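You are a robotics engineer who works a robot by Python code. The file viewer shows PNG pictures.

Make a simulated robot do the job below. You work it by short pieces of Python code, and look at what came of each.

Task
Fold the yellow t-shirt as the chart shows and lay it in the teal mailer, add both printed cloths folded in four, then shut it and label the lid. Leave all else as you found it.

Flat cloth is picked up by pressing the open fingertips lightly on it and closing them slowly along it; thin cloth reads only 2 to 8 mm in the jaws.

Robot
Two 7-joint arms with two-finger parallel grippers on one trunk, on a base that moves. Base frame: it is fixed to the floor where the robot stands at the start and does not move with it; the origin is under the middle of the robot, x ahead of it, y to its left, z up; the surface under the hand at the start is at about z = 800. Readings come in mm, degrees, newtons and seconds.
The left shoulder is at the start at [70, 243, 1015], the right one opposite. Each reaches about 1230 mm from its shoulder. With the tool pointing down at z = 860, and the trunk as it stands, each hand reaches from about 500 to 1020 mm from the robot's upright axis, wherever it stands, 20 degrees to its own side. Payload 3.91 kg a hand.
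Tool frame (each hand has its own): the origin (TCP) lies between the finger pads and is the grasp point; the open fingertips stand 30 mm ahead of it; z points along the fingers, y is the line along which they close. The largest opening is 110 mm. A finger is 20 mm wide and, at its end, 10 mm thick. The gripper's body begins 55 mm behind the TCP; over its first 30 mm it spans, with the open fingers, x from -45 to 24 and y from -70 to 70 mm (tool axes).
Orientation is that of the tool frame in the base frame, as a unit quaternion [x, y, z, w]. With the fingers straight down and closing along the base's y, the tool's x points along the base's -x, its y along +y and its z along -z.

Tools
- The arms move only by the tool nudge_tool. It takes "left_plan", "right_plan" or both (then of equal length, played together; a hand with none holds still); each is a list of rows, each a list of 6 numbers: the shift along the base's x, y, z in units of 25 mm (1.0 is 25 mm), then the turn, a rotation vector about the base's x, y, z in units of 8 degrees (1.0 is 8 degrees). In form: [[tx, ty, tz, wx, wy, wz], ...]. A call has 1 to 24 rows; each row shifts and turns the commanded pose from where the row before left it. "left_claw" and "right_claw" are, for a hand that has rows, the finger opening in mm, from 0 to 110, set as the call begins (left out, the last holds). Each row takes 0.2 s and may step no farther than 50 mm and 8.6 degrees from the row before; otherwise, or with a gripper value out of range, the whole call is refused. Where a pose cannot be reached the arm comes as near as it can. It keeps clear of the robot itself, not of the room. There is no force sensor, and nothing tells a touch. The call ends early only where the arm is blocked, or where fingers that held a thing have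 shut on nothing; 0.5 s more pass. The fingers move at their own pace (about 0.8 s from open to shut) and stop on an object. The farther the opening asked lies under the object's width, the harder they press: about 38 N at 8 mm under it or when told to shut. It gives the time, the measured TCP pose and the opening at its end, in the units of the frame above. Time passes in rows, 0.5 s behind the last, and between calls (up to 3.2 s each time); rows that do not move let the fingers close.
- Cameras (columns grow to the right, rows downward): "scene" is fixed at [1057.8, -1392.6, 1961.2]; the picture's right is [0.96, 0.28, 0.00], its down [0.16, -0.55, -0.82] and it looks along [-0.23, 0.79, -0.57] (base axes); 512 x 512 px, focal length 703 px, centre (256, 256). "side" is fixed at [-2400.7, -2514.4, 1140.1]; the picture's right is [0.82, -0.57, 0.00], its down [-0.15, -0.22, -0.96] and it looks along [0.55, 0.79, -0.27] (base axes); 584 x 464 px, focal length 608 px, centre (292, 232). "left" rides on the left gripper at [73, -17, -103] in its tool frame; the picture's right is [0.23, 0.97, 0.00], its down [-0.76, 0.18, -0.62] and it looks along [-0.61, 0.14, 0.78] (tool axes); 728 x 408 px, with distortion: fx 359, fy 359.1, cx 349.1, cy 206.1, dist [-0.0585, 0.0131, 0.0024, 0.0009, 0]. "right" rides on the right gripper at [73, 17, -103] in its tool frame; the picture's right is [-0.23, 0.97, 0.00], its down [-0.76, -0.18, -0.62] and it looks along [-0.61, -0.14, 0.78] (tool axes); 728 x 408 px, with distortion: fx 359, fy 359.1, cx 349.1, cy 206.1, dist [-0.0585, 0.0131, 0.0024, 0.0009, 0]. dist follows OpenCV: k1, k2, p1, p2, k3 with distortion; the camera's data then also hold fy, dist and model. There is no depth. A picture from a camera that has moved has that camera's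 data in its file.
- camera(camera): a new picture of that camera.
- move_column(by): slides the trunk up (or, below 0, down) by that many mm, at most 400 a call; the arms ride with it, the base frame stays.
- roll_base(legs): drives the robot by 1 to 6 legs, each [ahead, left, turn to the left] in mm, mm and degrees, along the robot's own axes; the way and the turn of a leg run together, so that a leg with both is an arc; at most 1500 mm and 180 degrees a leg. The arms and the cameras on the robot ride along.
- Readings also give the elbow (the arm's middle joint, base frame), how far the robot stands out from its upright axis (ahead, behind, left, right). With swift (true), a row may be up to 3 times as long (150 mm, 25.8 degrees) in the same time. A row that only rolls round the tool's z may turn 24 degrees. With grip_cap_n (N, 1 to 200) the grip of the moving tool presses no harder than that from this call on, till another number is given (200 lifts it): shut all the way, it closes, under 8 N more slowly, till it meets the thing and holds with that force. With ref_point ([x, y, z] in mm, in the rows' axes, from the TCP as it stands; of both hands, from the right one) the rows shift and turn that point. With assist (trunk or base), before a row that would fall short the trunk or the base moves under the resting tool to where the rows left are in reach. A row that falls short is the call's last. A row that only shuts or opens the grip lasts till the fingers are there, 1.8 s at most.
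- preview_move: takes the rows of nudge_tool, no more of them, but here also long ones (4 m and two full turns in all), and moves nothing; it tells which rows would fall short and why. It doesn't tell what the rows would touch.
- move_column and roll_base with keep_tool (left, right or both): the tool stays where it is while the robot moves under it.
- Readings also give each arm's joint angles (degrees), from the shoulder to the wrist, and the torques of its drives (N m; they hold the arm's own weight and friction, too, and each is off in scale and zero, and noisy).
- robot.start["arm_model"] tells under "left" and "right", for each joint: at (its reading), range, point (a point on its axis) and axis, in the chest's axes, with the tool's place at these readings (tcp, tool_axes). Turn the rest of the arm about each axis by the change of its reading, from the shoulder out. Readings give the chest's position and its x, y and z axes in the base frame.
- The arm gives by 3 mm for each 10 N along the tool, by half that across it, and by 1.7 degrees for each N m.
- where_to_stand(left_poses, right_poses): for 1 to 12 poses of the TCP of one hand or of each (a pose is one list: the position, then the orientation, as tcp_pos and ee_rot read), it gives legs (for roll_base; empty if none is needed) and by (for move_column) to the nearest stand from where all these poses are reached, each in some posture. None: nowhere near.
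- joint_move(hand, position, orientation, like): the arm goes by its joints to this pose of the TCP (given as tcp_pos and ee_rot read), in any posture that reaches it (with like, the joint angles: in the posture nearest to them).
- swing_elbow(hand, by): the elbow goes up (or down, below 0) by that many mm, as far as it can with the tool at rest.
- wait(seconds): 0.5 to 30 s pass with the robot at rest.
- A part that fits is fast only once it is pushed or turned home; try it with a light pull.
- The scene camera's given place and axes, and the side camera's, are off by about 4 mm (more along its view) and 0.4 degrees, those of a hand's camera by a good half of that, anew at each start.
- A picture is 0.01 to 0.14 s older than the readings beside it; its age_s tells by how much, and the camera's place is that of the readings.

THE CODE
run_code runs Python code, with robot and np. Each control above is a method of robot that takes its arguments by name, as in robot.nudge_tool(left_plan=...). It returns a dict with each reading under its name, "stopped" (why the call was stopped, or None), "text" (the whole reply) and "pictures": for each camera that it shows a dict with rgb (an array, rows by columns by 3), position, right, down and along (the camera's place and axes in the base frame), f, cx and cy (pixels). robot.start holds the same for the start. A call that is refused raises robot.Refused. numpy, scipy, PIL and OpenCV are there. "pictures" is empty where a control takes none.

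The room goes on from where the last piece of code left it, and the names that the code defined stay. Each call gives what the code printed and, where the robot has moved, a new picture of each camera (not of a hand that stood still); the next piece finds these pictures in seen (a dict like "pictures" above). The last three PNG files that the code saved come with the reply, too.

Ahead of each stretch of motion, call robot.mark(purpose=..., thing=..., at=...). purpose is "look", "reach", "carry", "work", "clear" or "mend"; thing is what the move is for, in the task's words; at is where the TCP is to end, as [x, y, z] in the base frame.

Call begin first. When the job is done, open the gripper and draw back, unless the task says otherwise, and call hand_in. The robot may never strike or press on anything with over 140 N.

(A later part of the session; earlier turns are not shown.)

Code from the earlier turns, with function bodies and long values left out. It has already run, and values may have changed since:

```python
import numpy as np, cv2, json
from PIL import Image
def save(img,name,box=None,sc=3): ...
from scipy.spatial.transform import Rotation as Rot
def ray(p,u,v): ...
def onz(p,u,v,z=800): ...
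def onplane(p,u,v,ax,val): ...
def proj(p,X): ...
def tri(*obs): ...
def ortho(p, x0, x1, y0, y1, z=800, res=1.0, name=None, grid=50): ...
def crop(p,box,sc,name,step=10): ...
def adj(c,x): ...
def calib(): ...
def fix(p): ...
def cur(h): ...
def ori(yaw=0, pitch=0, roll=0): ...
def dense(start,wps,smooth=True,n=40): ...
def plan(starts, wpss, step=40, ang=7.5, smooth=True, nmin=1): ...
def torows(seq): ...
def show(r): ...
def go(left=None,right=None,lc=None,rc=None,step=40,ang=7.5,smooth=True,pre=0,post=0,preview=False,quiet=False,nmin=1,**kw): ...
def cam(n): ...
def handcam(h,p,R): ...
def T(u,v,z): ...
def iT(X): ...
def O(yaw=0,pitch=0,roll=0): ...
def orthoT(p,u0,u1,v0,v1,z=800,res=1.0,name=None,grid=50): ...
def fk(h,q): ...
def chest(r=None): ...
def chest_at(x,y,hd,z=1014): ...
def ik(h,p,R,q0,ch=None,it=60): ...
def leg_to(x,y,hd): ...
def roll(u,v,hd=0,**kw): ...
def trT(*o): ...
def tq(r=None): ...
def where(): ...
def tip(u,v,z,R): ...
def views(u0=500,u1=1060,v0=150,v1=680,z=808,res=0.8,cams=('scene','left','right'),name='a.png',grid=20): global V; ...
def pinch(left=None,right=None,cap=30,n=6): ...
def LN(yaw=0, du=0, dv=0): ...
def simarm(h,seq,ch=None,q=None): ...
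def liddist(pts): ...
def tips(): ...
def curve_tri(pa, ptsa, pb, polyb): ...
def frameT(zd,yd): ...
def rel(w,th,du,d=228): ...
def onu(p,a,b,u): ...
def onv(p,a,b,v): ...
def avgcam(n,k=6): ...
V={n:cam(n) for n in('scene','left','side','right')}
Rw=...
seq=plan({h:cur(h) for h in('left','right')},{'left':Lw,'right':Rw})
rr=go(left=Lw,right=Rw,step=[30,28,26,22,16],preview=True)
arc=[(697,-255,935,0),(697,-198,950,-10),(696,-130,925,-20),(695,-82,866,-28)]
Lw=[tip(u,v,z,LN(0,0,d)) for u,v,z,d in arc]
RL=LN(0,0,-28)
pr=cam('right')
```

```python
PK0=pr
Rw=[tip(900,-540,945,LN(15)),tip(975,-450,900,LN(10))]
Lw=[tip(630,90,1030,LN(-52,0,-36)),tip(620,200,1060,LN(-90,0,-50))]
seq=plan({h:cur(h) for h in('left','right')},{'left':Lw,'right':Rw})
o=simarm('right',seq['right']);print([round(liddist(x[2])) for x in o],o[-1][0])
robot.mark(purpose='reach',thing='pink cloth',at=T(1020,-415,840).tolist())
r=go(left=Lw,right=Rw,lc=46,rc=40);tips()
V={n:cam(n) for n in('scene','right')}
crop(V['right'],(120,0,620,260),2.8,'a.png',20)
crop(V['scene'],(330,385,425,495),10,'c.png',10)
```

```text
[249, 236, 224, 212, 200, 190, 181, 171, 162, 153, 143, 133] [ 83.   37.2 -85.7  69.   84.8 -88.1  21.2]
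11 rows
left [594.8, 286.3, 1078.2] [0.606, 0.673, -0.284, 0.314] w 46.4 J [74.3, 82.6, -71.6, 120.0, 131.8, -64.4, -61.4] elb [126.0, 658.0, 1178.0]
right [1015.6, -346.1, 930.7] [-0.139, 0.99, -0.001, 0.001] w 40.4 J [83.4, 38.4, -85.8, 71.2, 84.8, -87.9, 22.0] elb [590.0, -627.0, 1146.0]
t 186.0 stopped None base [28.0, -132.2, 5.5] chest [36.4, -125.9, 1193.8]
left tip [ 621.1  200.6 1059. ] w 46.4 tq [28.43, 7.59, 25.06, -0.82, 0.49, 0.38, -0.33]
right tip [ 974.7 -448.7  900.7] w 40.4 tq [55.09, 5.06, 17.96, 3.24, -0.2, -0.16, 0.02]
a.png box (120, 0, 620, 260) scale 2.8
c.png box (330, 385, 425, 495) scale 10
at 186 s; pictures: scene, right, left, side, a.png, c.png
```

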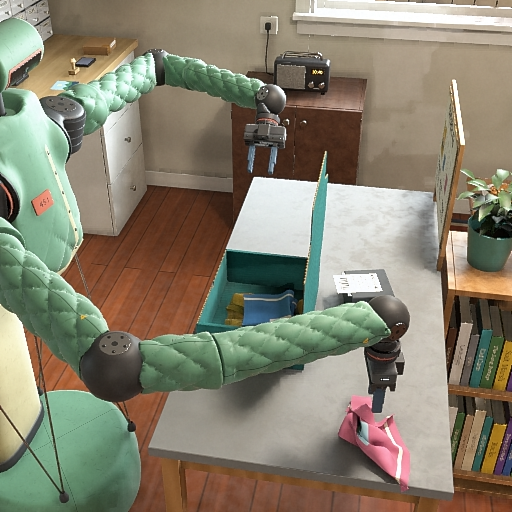

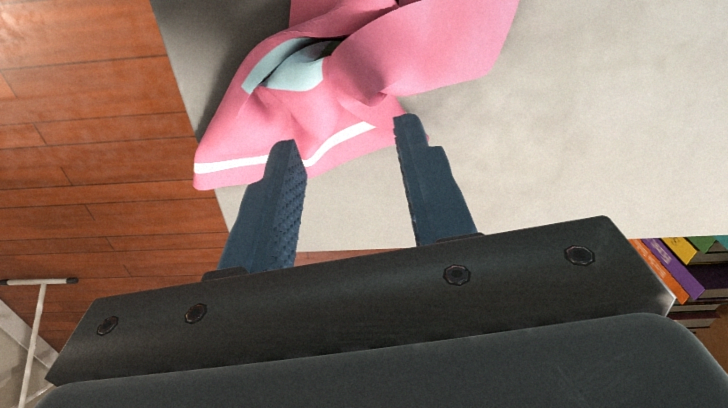

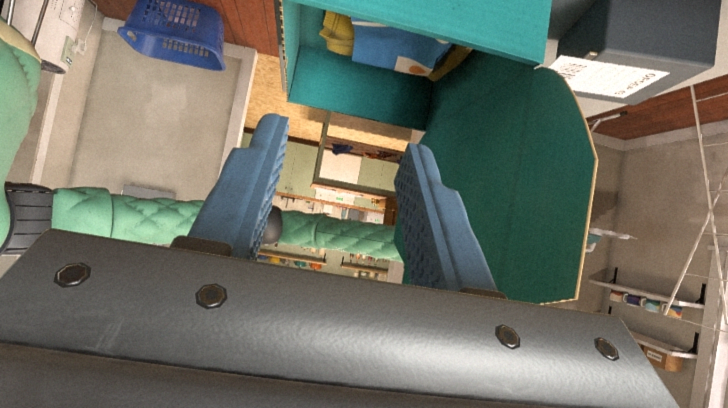

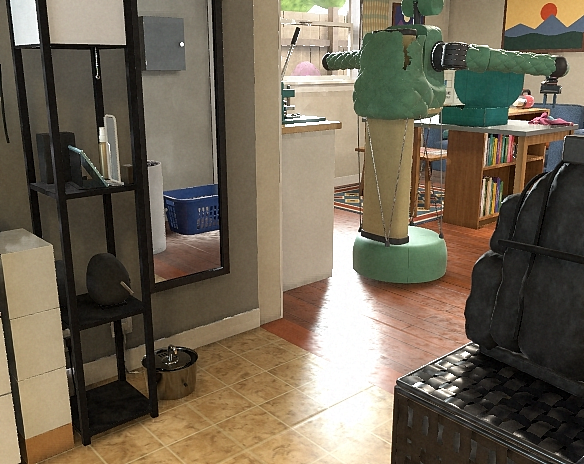

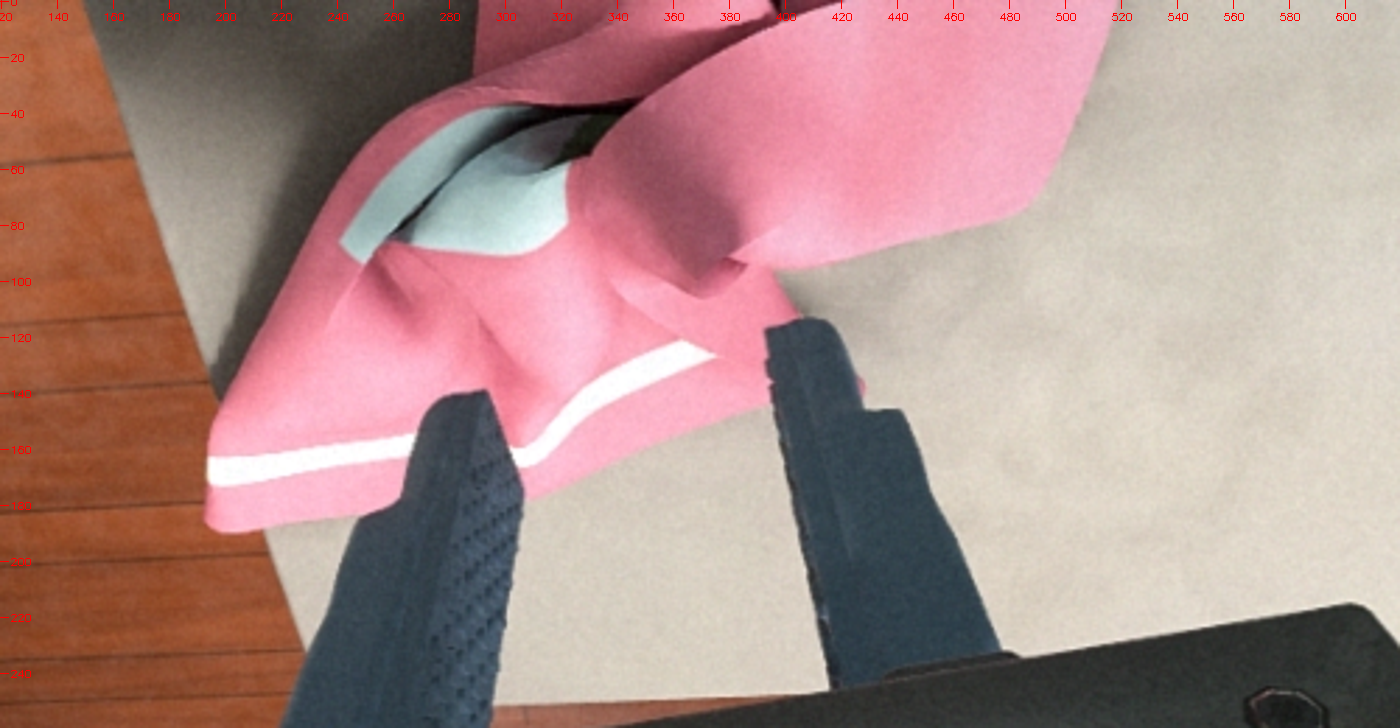

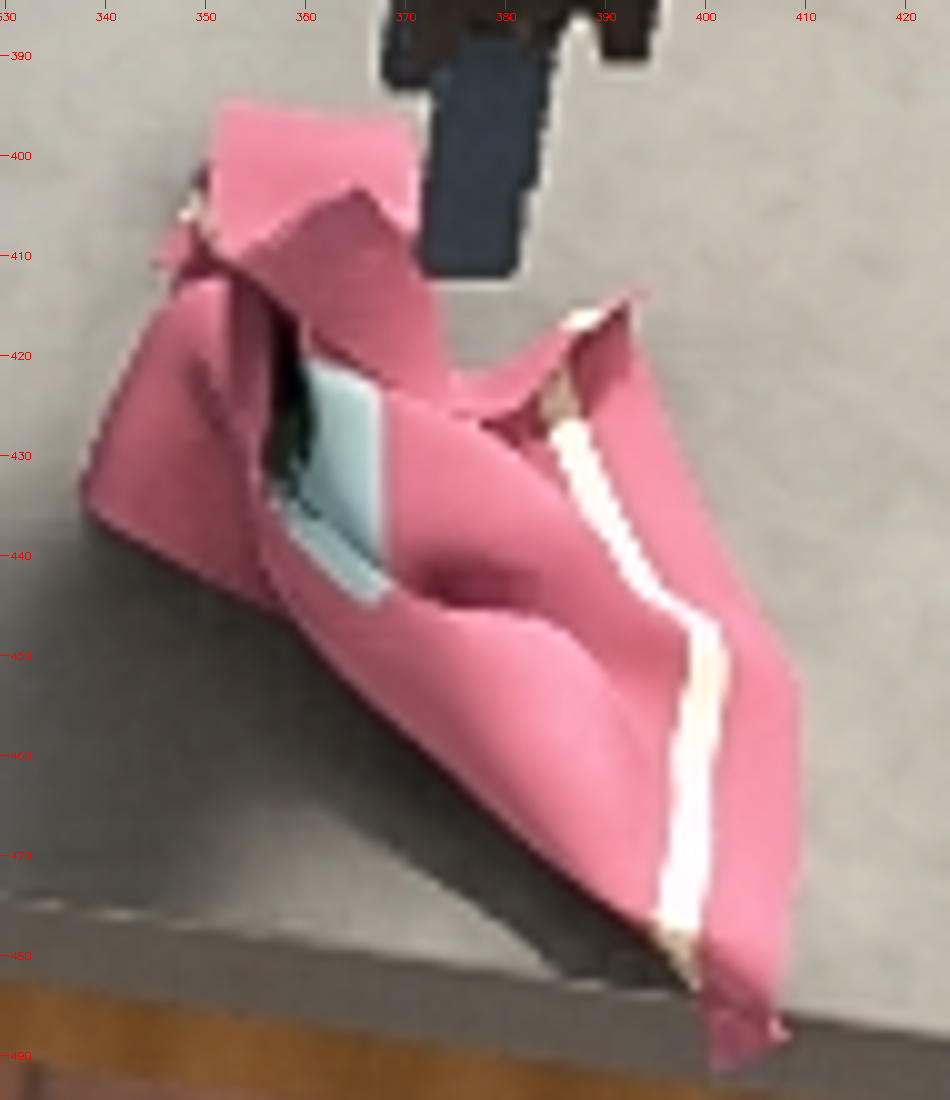

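```python
print('tip',trT((V['right'],429,138),(V['scene'],393,413.5)))
curve_tri(V['right'],[(340,102),(360,115),(378,126),(392,134)],V['scene'],[(393,413.5),(388,419),(384,423.5),(380,426.5),(376,426)])
curve_tri(V['right'],[(340,102),(360,115),(378,126),(392,134)],V['scene'],[(393,413.5),(386,416),(381,420),(375,422)])
print('stripe end pk0',trT((PK0,510,223),(V['scene'],387.5,416.3)))
print('A',trT((V['right'],194,186),(V['scene'],408,488)))
Image.fromarray(np.hstack([orthoT(V[n],880,1100,-600,-320,805,0.35,None,20) for n in V])).save('a.png')
sc=avgcam('scene');crop(sc,(368,402,408,442),22,'b.png',5)
crop(V['right'],(320,80,450,170),9,'c.png',10)
```

```text
tip (array([1018.9, -396.6,  816.6]), [2.0, 2.0])
(340, 102) [ 983.1 -454.4  834.3] [1.6, 1.6]
(360, 115) [ 994.4 -443.5  825. ] [0.1, 0.1]
(378, 126) [1002.6 -432.4  824.4] [0.0, 0.0]
(392, 134) [1008.1 -423.5  825.6] [0.0, 0.0]
(340, 102) [ 979.4 -453.7  844.7] [2.2, 2.2]
(360, 115) [ 987.7 -443.6  839.5] [0.0, 0.0]
(378, 126) [ 996.7 -433.1  836.2] [0.1, 0.1]
(392, 134) [1002.9 -424.5  835.7] [0.1, 0.1]
stripe end pk0 (array([1007.9, -409.5,  816. ]), [3.8, 3.8])
A (array([1054.7, -575.5,  805.8]), [0.3, 0.3])
b.png box (368, 402, 408, 442) scale 22
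c.png box (320, 80, 450, 170) scale 9
at 186 s; pictures: a.png, b.png, c.png
```

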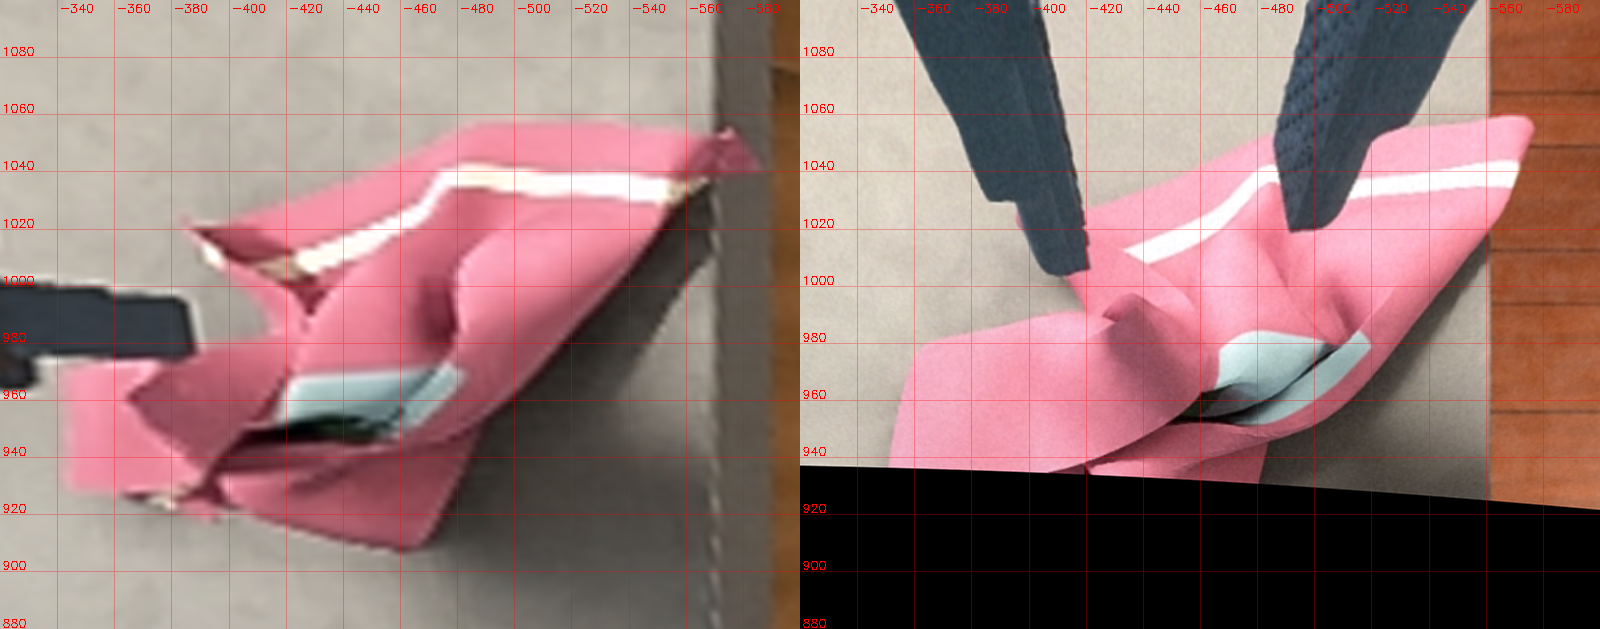

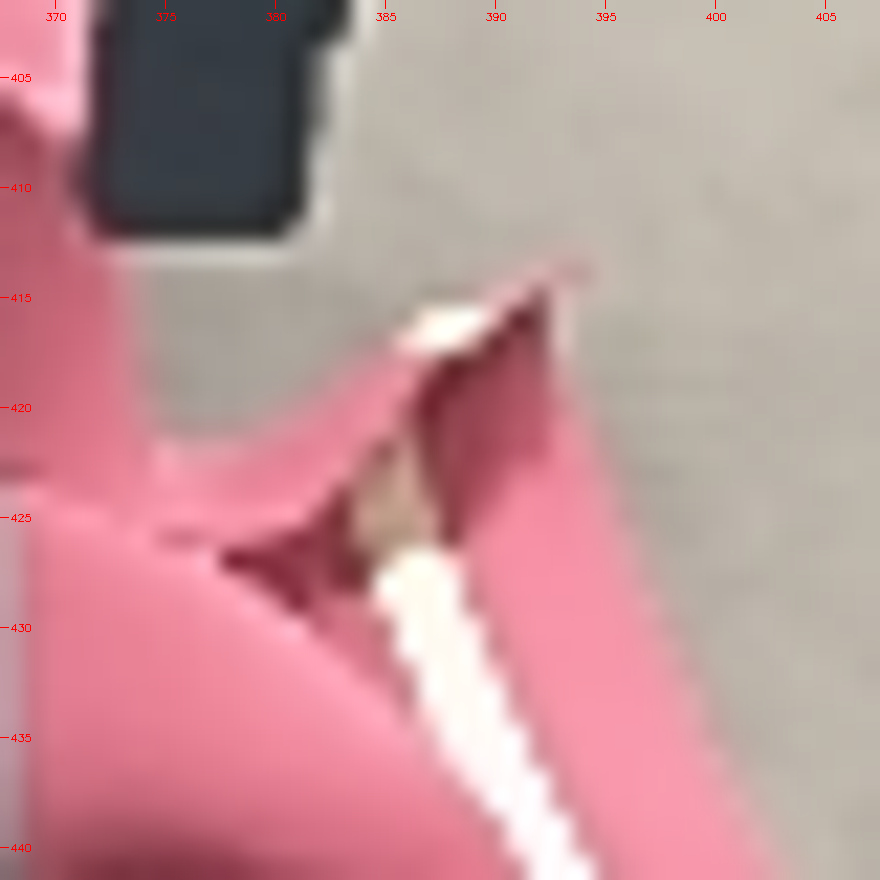

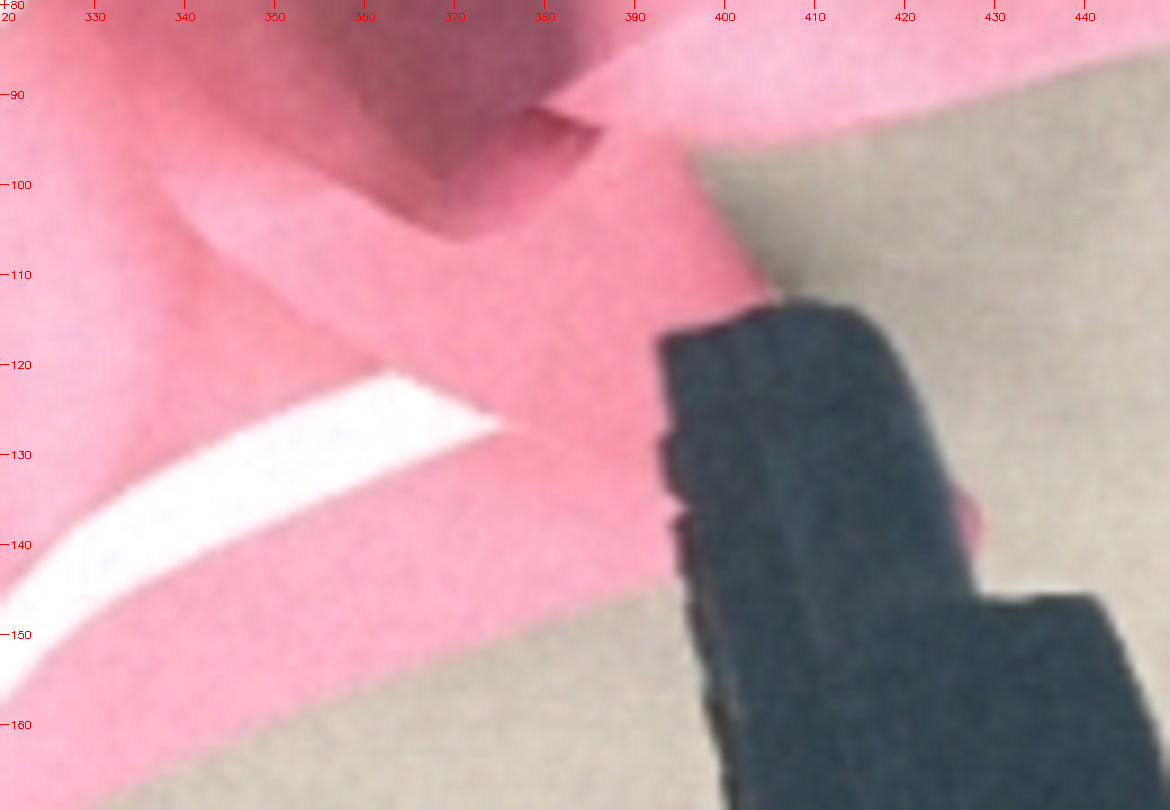

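```python
RR=LN(10)
Rw=[tip(1035,-540,850,RR),tip(1042,-546,816,RR),tip(1042,-546,800,RR)]
robot.mark(purpose='reach',thing='pink cloth',at=Rw[-1][0].tolist())
r=go(right=Rw,step=[35,20,6],rc=36,quiet=True);tips()
p1=cam('right');crop(p1,(240,40,480,220),5,'a.png',10)
robot.mark(purpose='carry',thing='pink cloth',at=T(620,-430,1320).tolist())
pinch(right=1,n=5);tips()
```

```text
left tip [ 620.5  200.8 1059.5] w 46.4 tq [27.64, 7.16, 24.64, -0.6, 0.5, 0.33, -0.23]
right tip [1042.  -546.8  802.5] w 36.4 tq [52.16, 5.23, 11.53, 2.41, -0.16, -0.13, -0.03]
a.png box (240, 40, 480, 220) scale 5
pinch None 46.4 2.2
left tip [ 620.9  200.6 1059.3] w 46.4 tq [28.12, 7.27, 24.94, -0.62, 0.62, 0.34, -0.22]
right tip [1042.6 -547.8  802.9] w 2.2 tq [50.89, 5.38, 11.13, 3.27, 0.1, -0.21, 0.07]
at 190 s; pictures: scene, right, side, a.png
```

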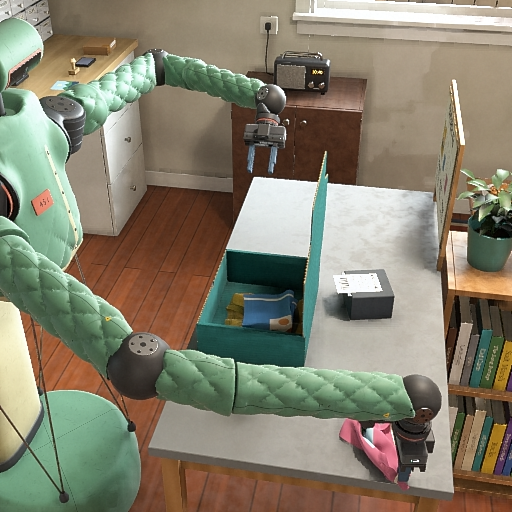

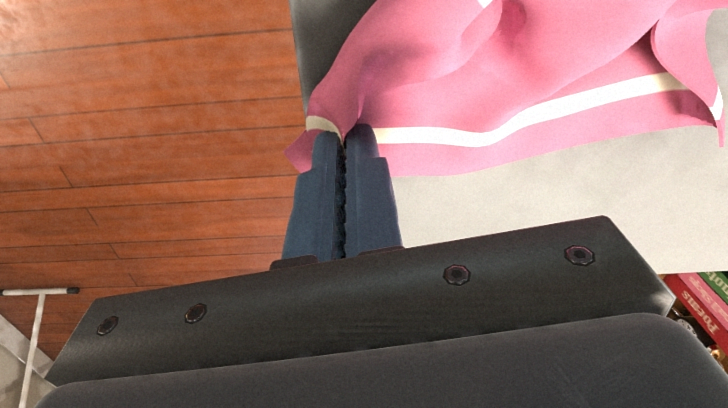

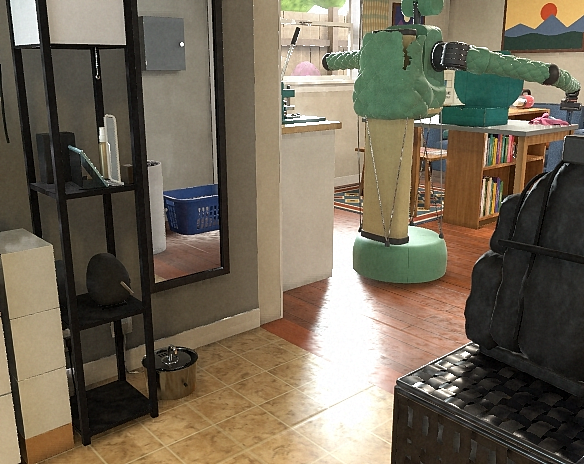

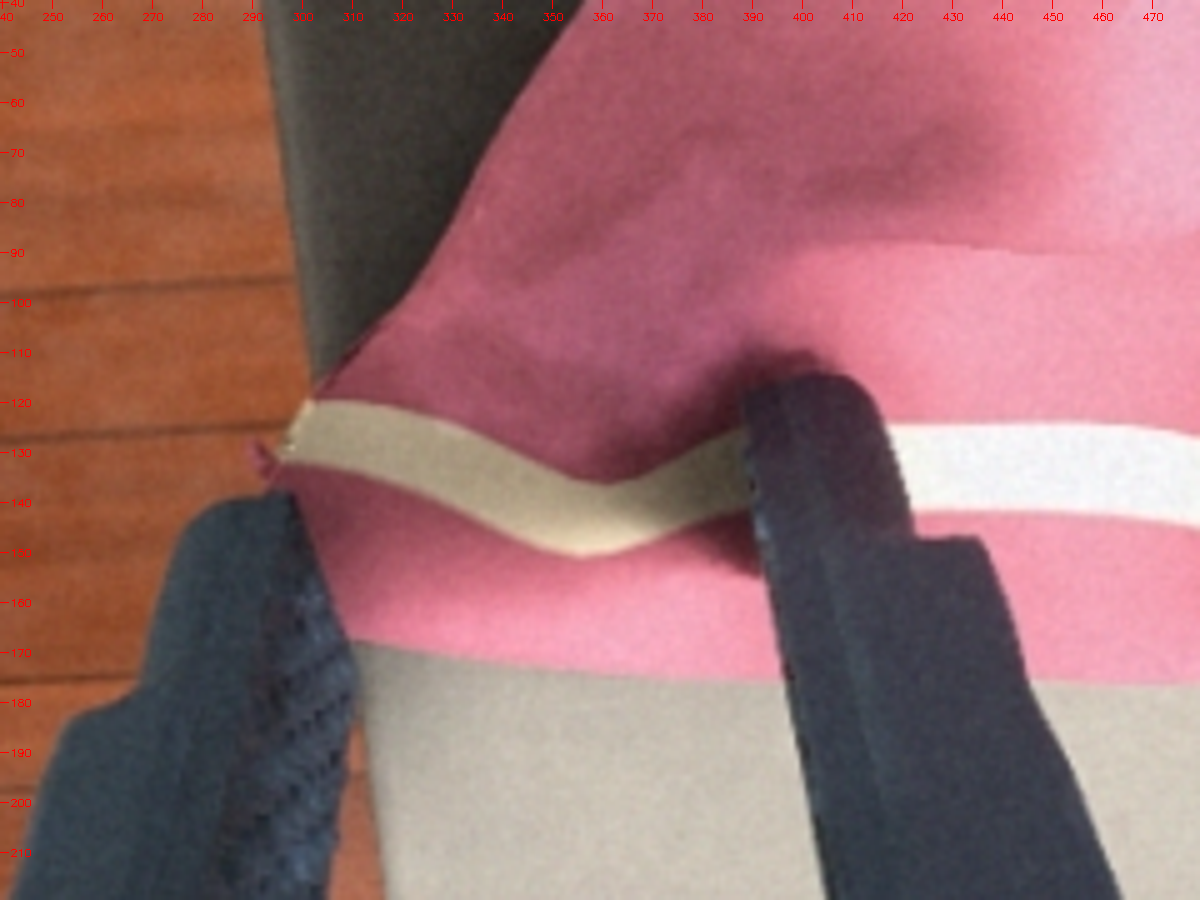

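```python
Rw=[(T(1030,-540,930),RR),(T(940,-545,1200),LN(10,8)),(T(740,-560,1310),LN(10,4)),(T(620,-400,1325),LN(10)),(T(610,-170,1325),LN(10))]
rr=go(right=Rw,step=[25,38,40,40,40],preview=True)
if 'every row is in reach' in rr['text']:
    r=go(right=Rw,step=[25,38,40,40,40],grip_cap_n=200);tips()
    V={n:cam(n) for n in('scene','left','right','side')}
    crop(V['scene'],(170,90,320,320),5,'c.png',10)
```

```text
28 rows; every row is in reach
28 rows
left [594.7, 286.3, 1078.4] [0.606, 0.673, -0.284, 0.314] w 46.4 J [76.0, 82.5, -73.4, 119.9, 131.8, -64.2, -61.3] elb [128.0, 658.0, 1179.0]
right [623.7, -105.0, 1320.7] [-0.138, 0.99, 0.001, -0.001] w 2.2 J [119.2, 34.3, -86.8, 112.3, 119.8, -98.1, 70.4] elb [549.0, -599.0, 1425.0]
t 197.9 stopped None base [28.0, -132.2, 5.5] chest [34.8, -124.6, 1194.0]
left tip [ 621.   200.6 1059.2] w 46.4 tq [28.36, 6.7, 25.23, -0.33, 0.55, 0.35, -0.14]
right tip [ 609.5 -168.5 1290.7] w 2.2 tq [40.97, -2.19, 16.32, -5.41, -0.23, -0.07, 0.0]
c.png box (170, 90, 320, 320) scale 5
at 198 s; pictures: scene, right, side, c.png
```

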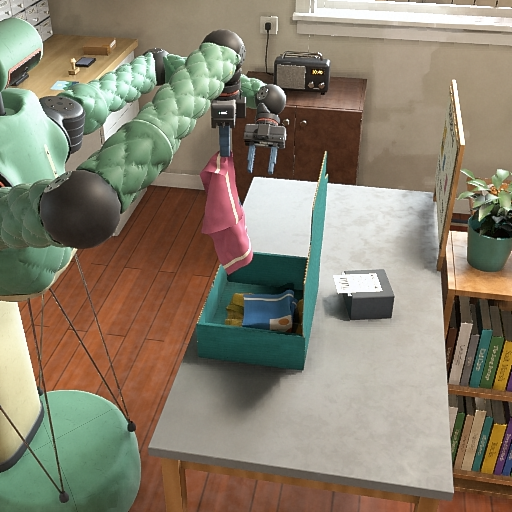

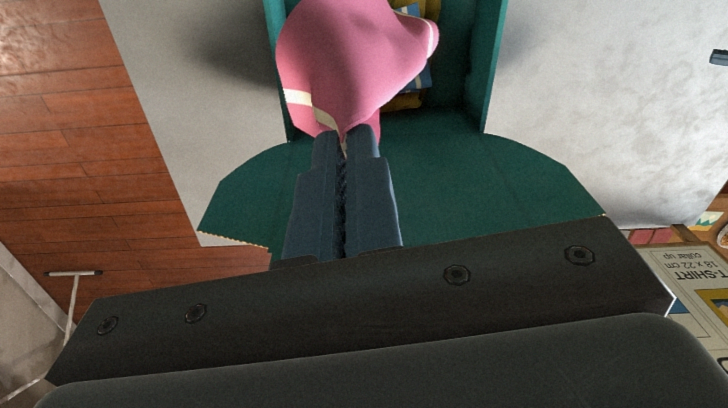

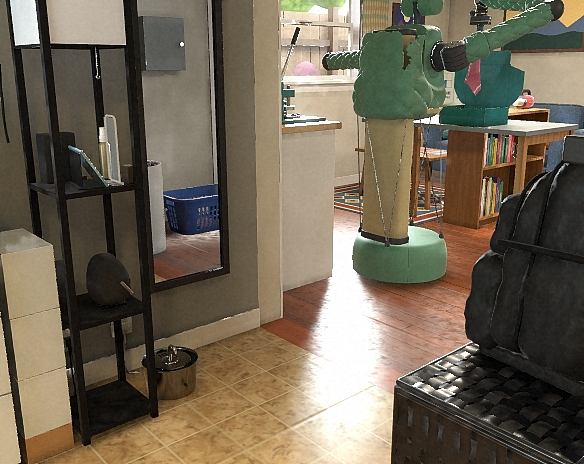

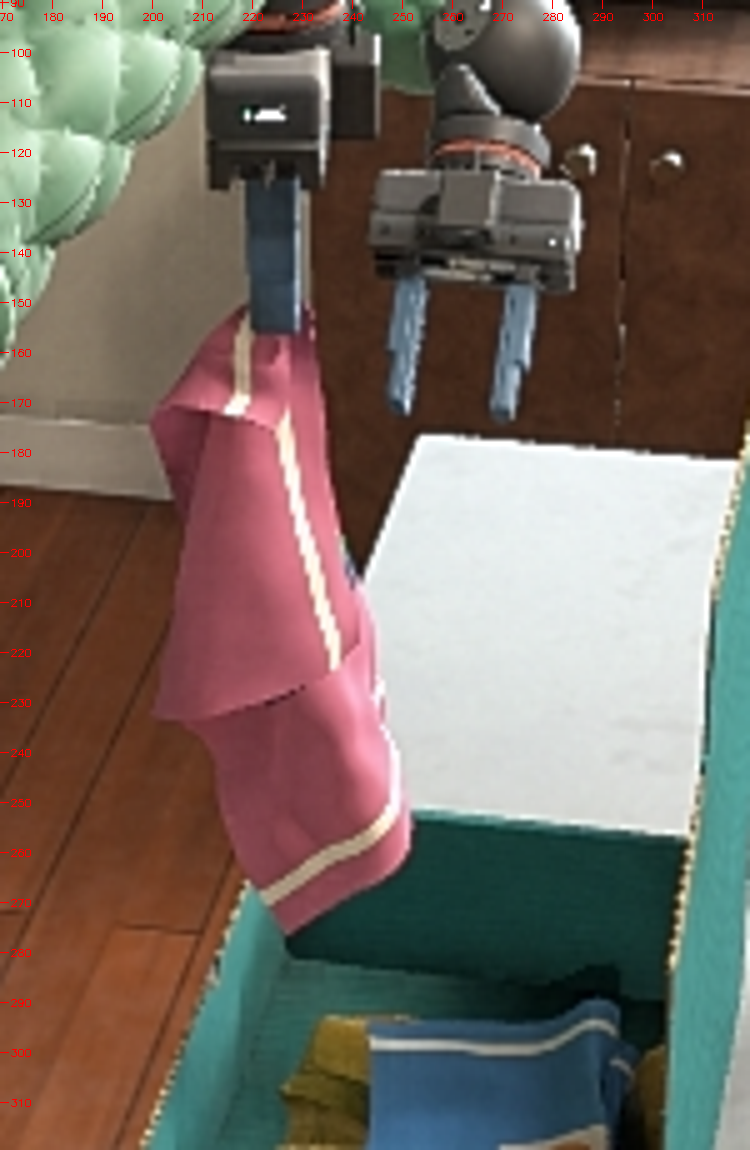

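```python
V0=V
robot.mark(purpose='carry',thing='pink cloth',at=T(610,290,1321).tolist())
roll(15,335,0);tips()
V={n:cam(n) for n in('scene','left','right','side')}
crop(V['left'],(200,20,480,300),4,'a.png',10)
crop(V0['side'],(455,45,495,105),14,'b.png',10)
crop(V['scene'],(230,60,310,210),7,'c.png',10)
```

```text
left [544.1, 759.4, 1078.4] [0.603, 0.675, -0.283, 0.316] w 46.4 J [76.0, 82.3, -73.4, 120.0, 131.6, -64.2, -61.0] elb [75.0, 1127.0, 1179.0]
right [576.7, 369.1, 1321.5] [-0.143, 0.99, 0.0, -0.001] w 2.2 J [119.2, 34.5, -86.8, 112.3, 119.8, -98.2, 70.2] elb [506.0, -128.0, 1424.0]
t 201.3 stopped None base [-20.5, 338.4, 5.9] chest [-12.5, 345.4, 1194.0]
left tip [ 619.5  676.4 1059.2] w 46.4 tq [28.46, 5.57, 25.11, -1.1, 0.6, 0.39, -0.2]
right tip [ 611.5  307.9 1291.5] w 2.2 tq [40.31, -1.84, 16.52, -5.87, -0.2, -0.08, 0.04]
a.png box (200, 20, 480, 300) scale 4
b.png box (455, 45, 495, 105) scale 14
c.png box (230, 60, 310, 210) scale 7
at 201 s; pictures: scene, right, left, side, a.png, b.png, c.png
```

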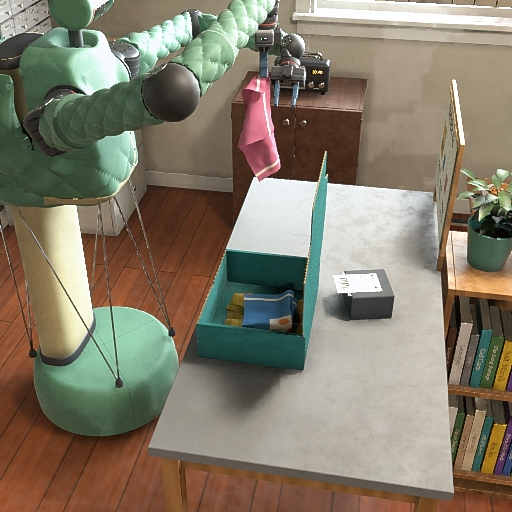

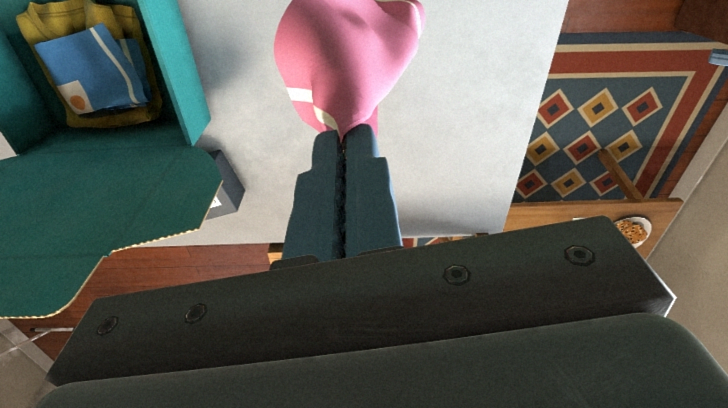

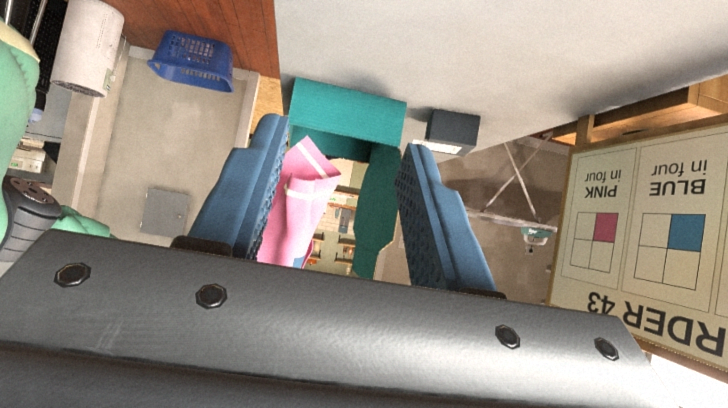

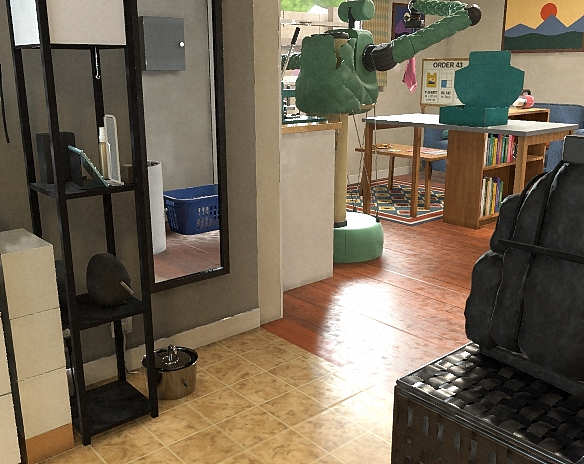

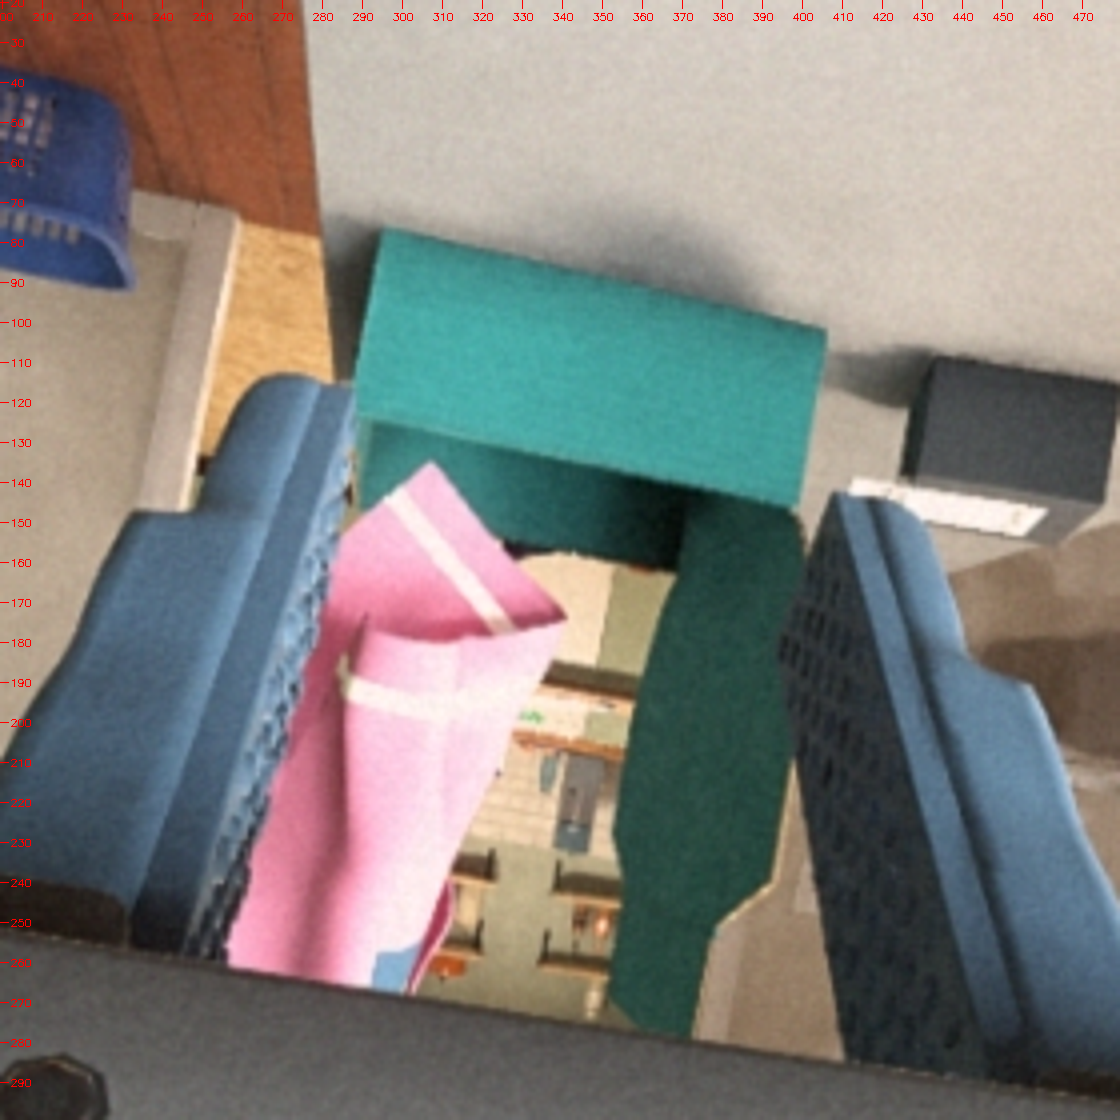

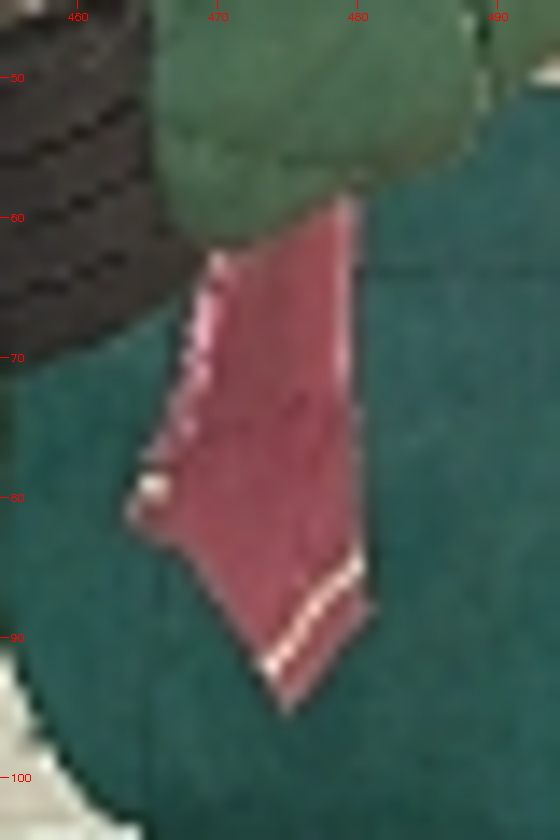

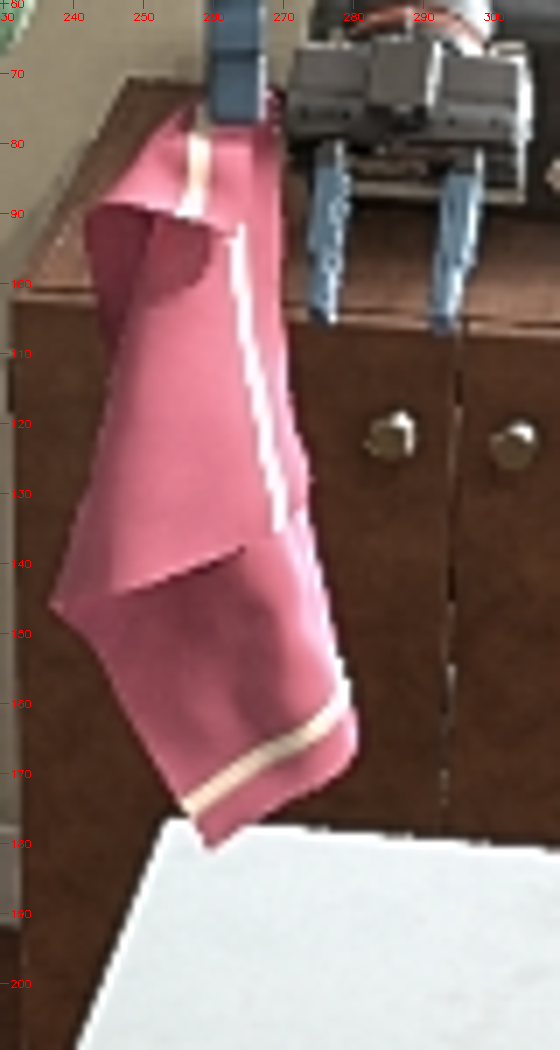

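```python
C,e=trT((V['left'],307.5,135),(V['scene'],259.5,181));print(C,e)
print(trT((V['left'],298,142.5),(V['scene'],256.3,175.3)),trT((V['left'],341,173),(V['scene'],280.5,165)))
curve_tri(V['left'],[(288,152),(283,157)],V['scene'],[(259.5,181),(243,152)])
curve_tri(V['left'],[(318,149),(328,160)],V['scene'],[(259.5,181),(280,169)])
A_=iT(cur('right')[0]+30*cur('right')[1].as_matrix()[:,2]);relC=C-A_;print(relC)
tR=np.array([600,330,1395.]);Cp=tR+Rot.from_euler('z',90,degrees=True).apply(relC);print(Cp)
RLc=LN(-90,0,-125);zd=iT(RLc.as_matrix()[:,2]);print(zd.round(2).tolist())
Lw=[tip(*(Cp-85*zd),RLc)];Rw=[tip(*tR,LN(100,8))]
go(left=Lw+[tip(*(Cp+27*zd),RLc)],right=Rw+Rw,preview=True)
seq=plan({h:cur(h) for h in('left','right')},{'left':Lw,'right':Rw})
for h in seq:
    o=simarm(h,seq[h]);print(h,o[-1][0],o[-1][1],iT(o[-1][2][3]),iT(o[-1][2][5]))
```

```text
[602.9 293.2 977.3] [1.1, 1.1]
(array([591.8, 299.2, 992. ]), [1.6, 1.6]) (array([ 660.4,  311.4, 1025.5]), [1.5, 1.5])
(288, 152) [ 578.9  308.  1010.4] [0.2, 0.2]
(283, 157) [ 574.1  307.5 1018.4] [0.7, 0.7]
(318, 149) [620.8 284.2 993.4] [0.3, 0.3]
(328, 160) [ 639.3  286.7 1007.1] [0.5, 0.5]
[  -8.7  -14.6 -314.2]
[ 614.6  321.3 1080.8]
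[0.0, -0.82, 0.57]
15 rows; every row is in reach
left [  17.9   36.3  -33.1  117.5  164.   -43.8 -100.2] 0.08586447757203287 [251.  889.9 775.7] [614.5 571.3 906. ]
right [ 115.1   29.1  -70.9  107.   113.8 -110.4  -15. ] 3.907138601056468e-05 [ 521.9 -128.  1416.6] [ 569.3  330.  1612.9]
at 205 s; pictures: scene, side
```

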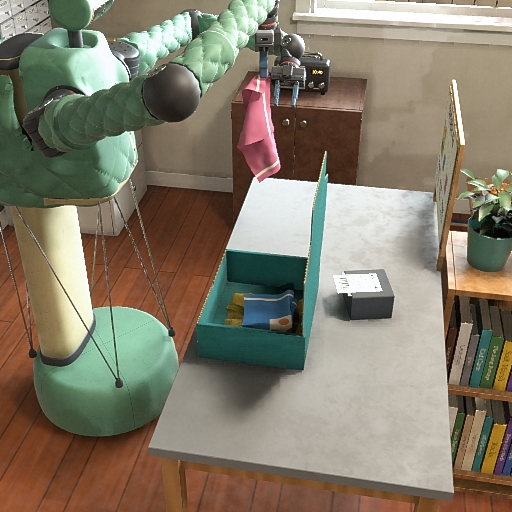

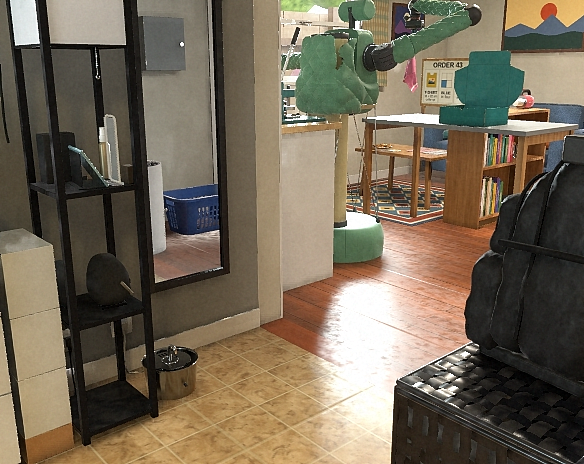

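```python
tR=np.array([625,320,1350.]);Cp=tR+Rot.from_euler('z',-12,degrees=True).apply(relC);print(Cp)
a=np.radians(-33);el=np.radians(28)
zd=np.array([np.cos(a)*np.cos(el),np.sin(a)*np.cos(el),np.sin(el)]);RLc=frameT(zd,(-np.sin(a),np.cos(a),0))
print(np.round(iT(RLc.as_matrix().T),2).tolist())
Lw=[tip(*(Cp-65*zd),RLc)];Rw=[tip(*tR,LN(-2,3))]
seq=plan({h:cur(h) for h in('left','right')},{'left':Lw,'right':Rw})
for h in seq:
    o=simarm(h,seq[h]);print(h,o[-1][0],max(x[1] for x in o),[iT(x[2][3]).round().tolist() for x in o[::4]],iT(o[-1][2][5]))
print([iT(handcam('left',p,R)['position']).round().tolist() for p,R in seq['left'][::2]])
go(left=Lw+[tip(*(Cp+27*zd),RLc)],right=Rw+Rw,preview=True);
```

```text
[ 613.5  307.5 1035.8]
[[0.39, -0.26, -0.88], [0.54, 0.84, 0.0], [0.74, -0.48, 0.47]]
left [ 36.8  44.5 -78.8 136.6 104.9  53.7 -77.3] 0.138757947041508 [[198.0, 1117.0, 1173.0], [189.0, 1118.0, 1155.0], [266.0, 1079.0, 1055.0], [336.0, 940.0, 867.0]] [402.2 444.5 902.1]
right [123.3  32.  -87.6 106.3 120.3 -99.5  79.6] 0.16599862284948824 [[493.0, -170.0, 1423.0], [490.0, -164.0, 1436.0], [486.0, -158.0, 1449.0], [482.0, -151.0, 1462.0]] [ 613.4  319.9 1569.8]
[[601.0, 825.0, 1088.0], [571.0, 763.0, 1049.0], [544.0, 694.0, 1009.0], [522.0, 619.0, 971.0], [505.0, 539.0, 936.0], [493.0, 455.0, 904.0], [486.0, 370.0, 878.0]]
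15 rows; every row is in reach
at 205 s; pictures: scene, side
```

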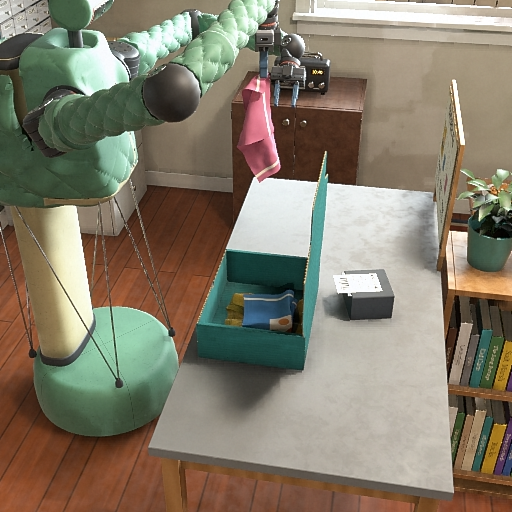

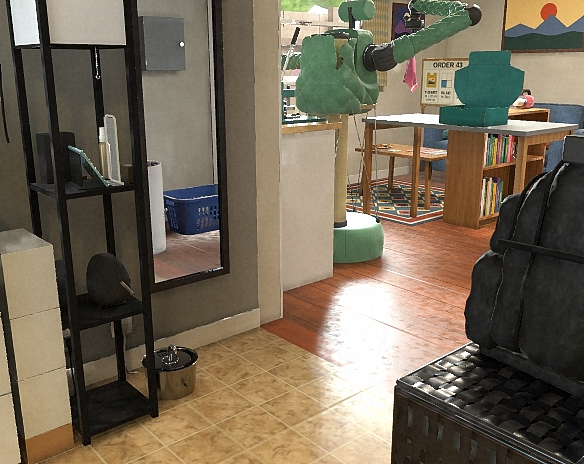

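```python
robot.mark(purpose='reach',thing='pink cloth',at=tip(*(Cp+27*zd),RLc)[0].tolist())
r=go(left=Lw,right=Rw,step=38,ang=7);tips()
V={n:cam(n) for n in('scene','left')}
crop(V['left'],(200,0,500,240),4,'a.png',10)
crop(V['scene'],(225,50,310,200),7,'c.png',10)
```

```text
13 rows
left [503.9, 406.8, 991.6] [0.12, 0.502, -0.201, 0.833] w 46.4 J [30.7, 44.1, -72.6, 137.7, 103.9, 49.6, -78.8] elb [207.0, 959.0, 846.0]
right [587.5, 380.6, 1380.0] [-0.034, 0.999, 0.001, 0.026] w 2.2 J [123.6, 31.6, -86.7, 107.1, 120.5, -100.0, 80.9] elb [496.0, -105.0, 1463.0]
t 208.3 stopped None base [-22.7, 338.5, 5.7] chest [-11.9, 340.0, 1194.7]
left tip [ 565.3  338.4 1005.6] w 46.4 tq [27.54, 9.42, 14.79, 9.93, -0.93, 0.22, -0.18]
right tip [ 625.1  318.1 1350. ] w 2.2 tq [40.61, -1.56, 15.91, -6.27, -0.24, -0.14, 0.07]
a.png box (200, 0, 500, 240) scale 4
c.png box (225, 50, 310, 200) scale 7
at 208 s; pictures: scene, right, left, side, a.png, c.png
```

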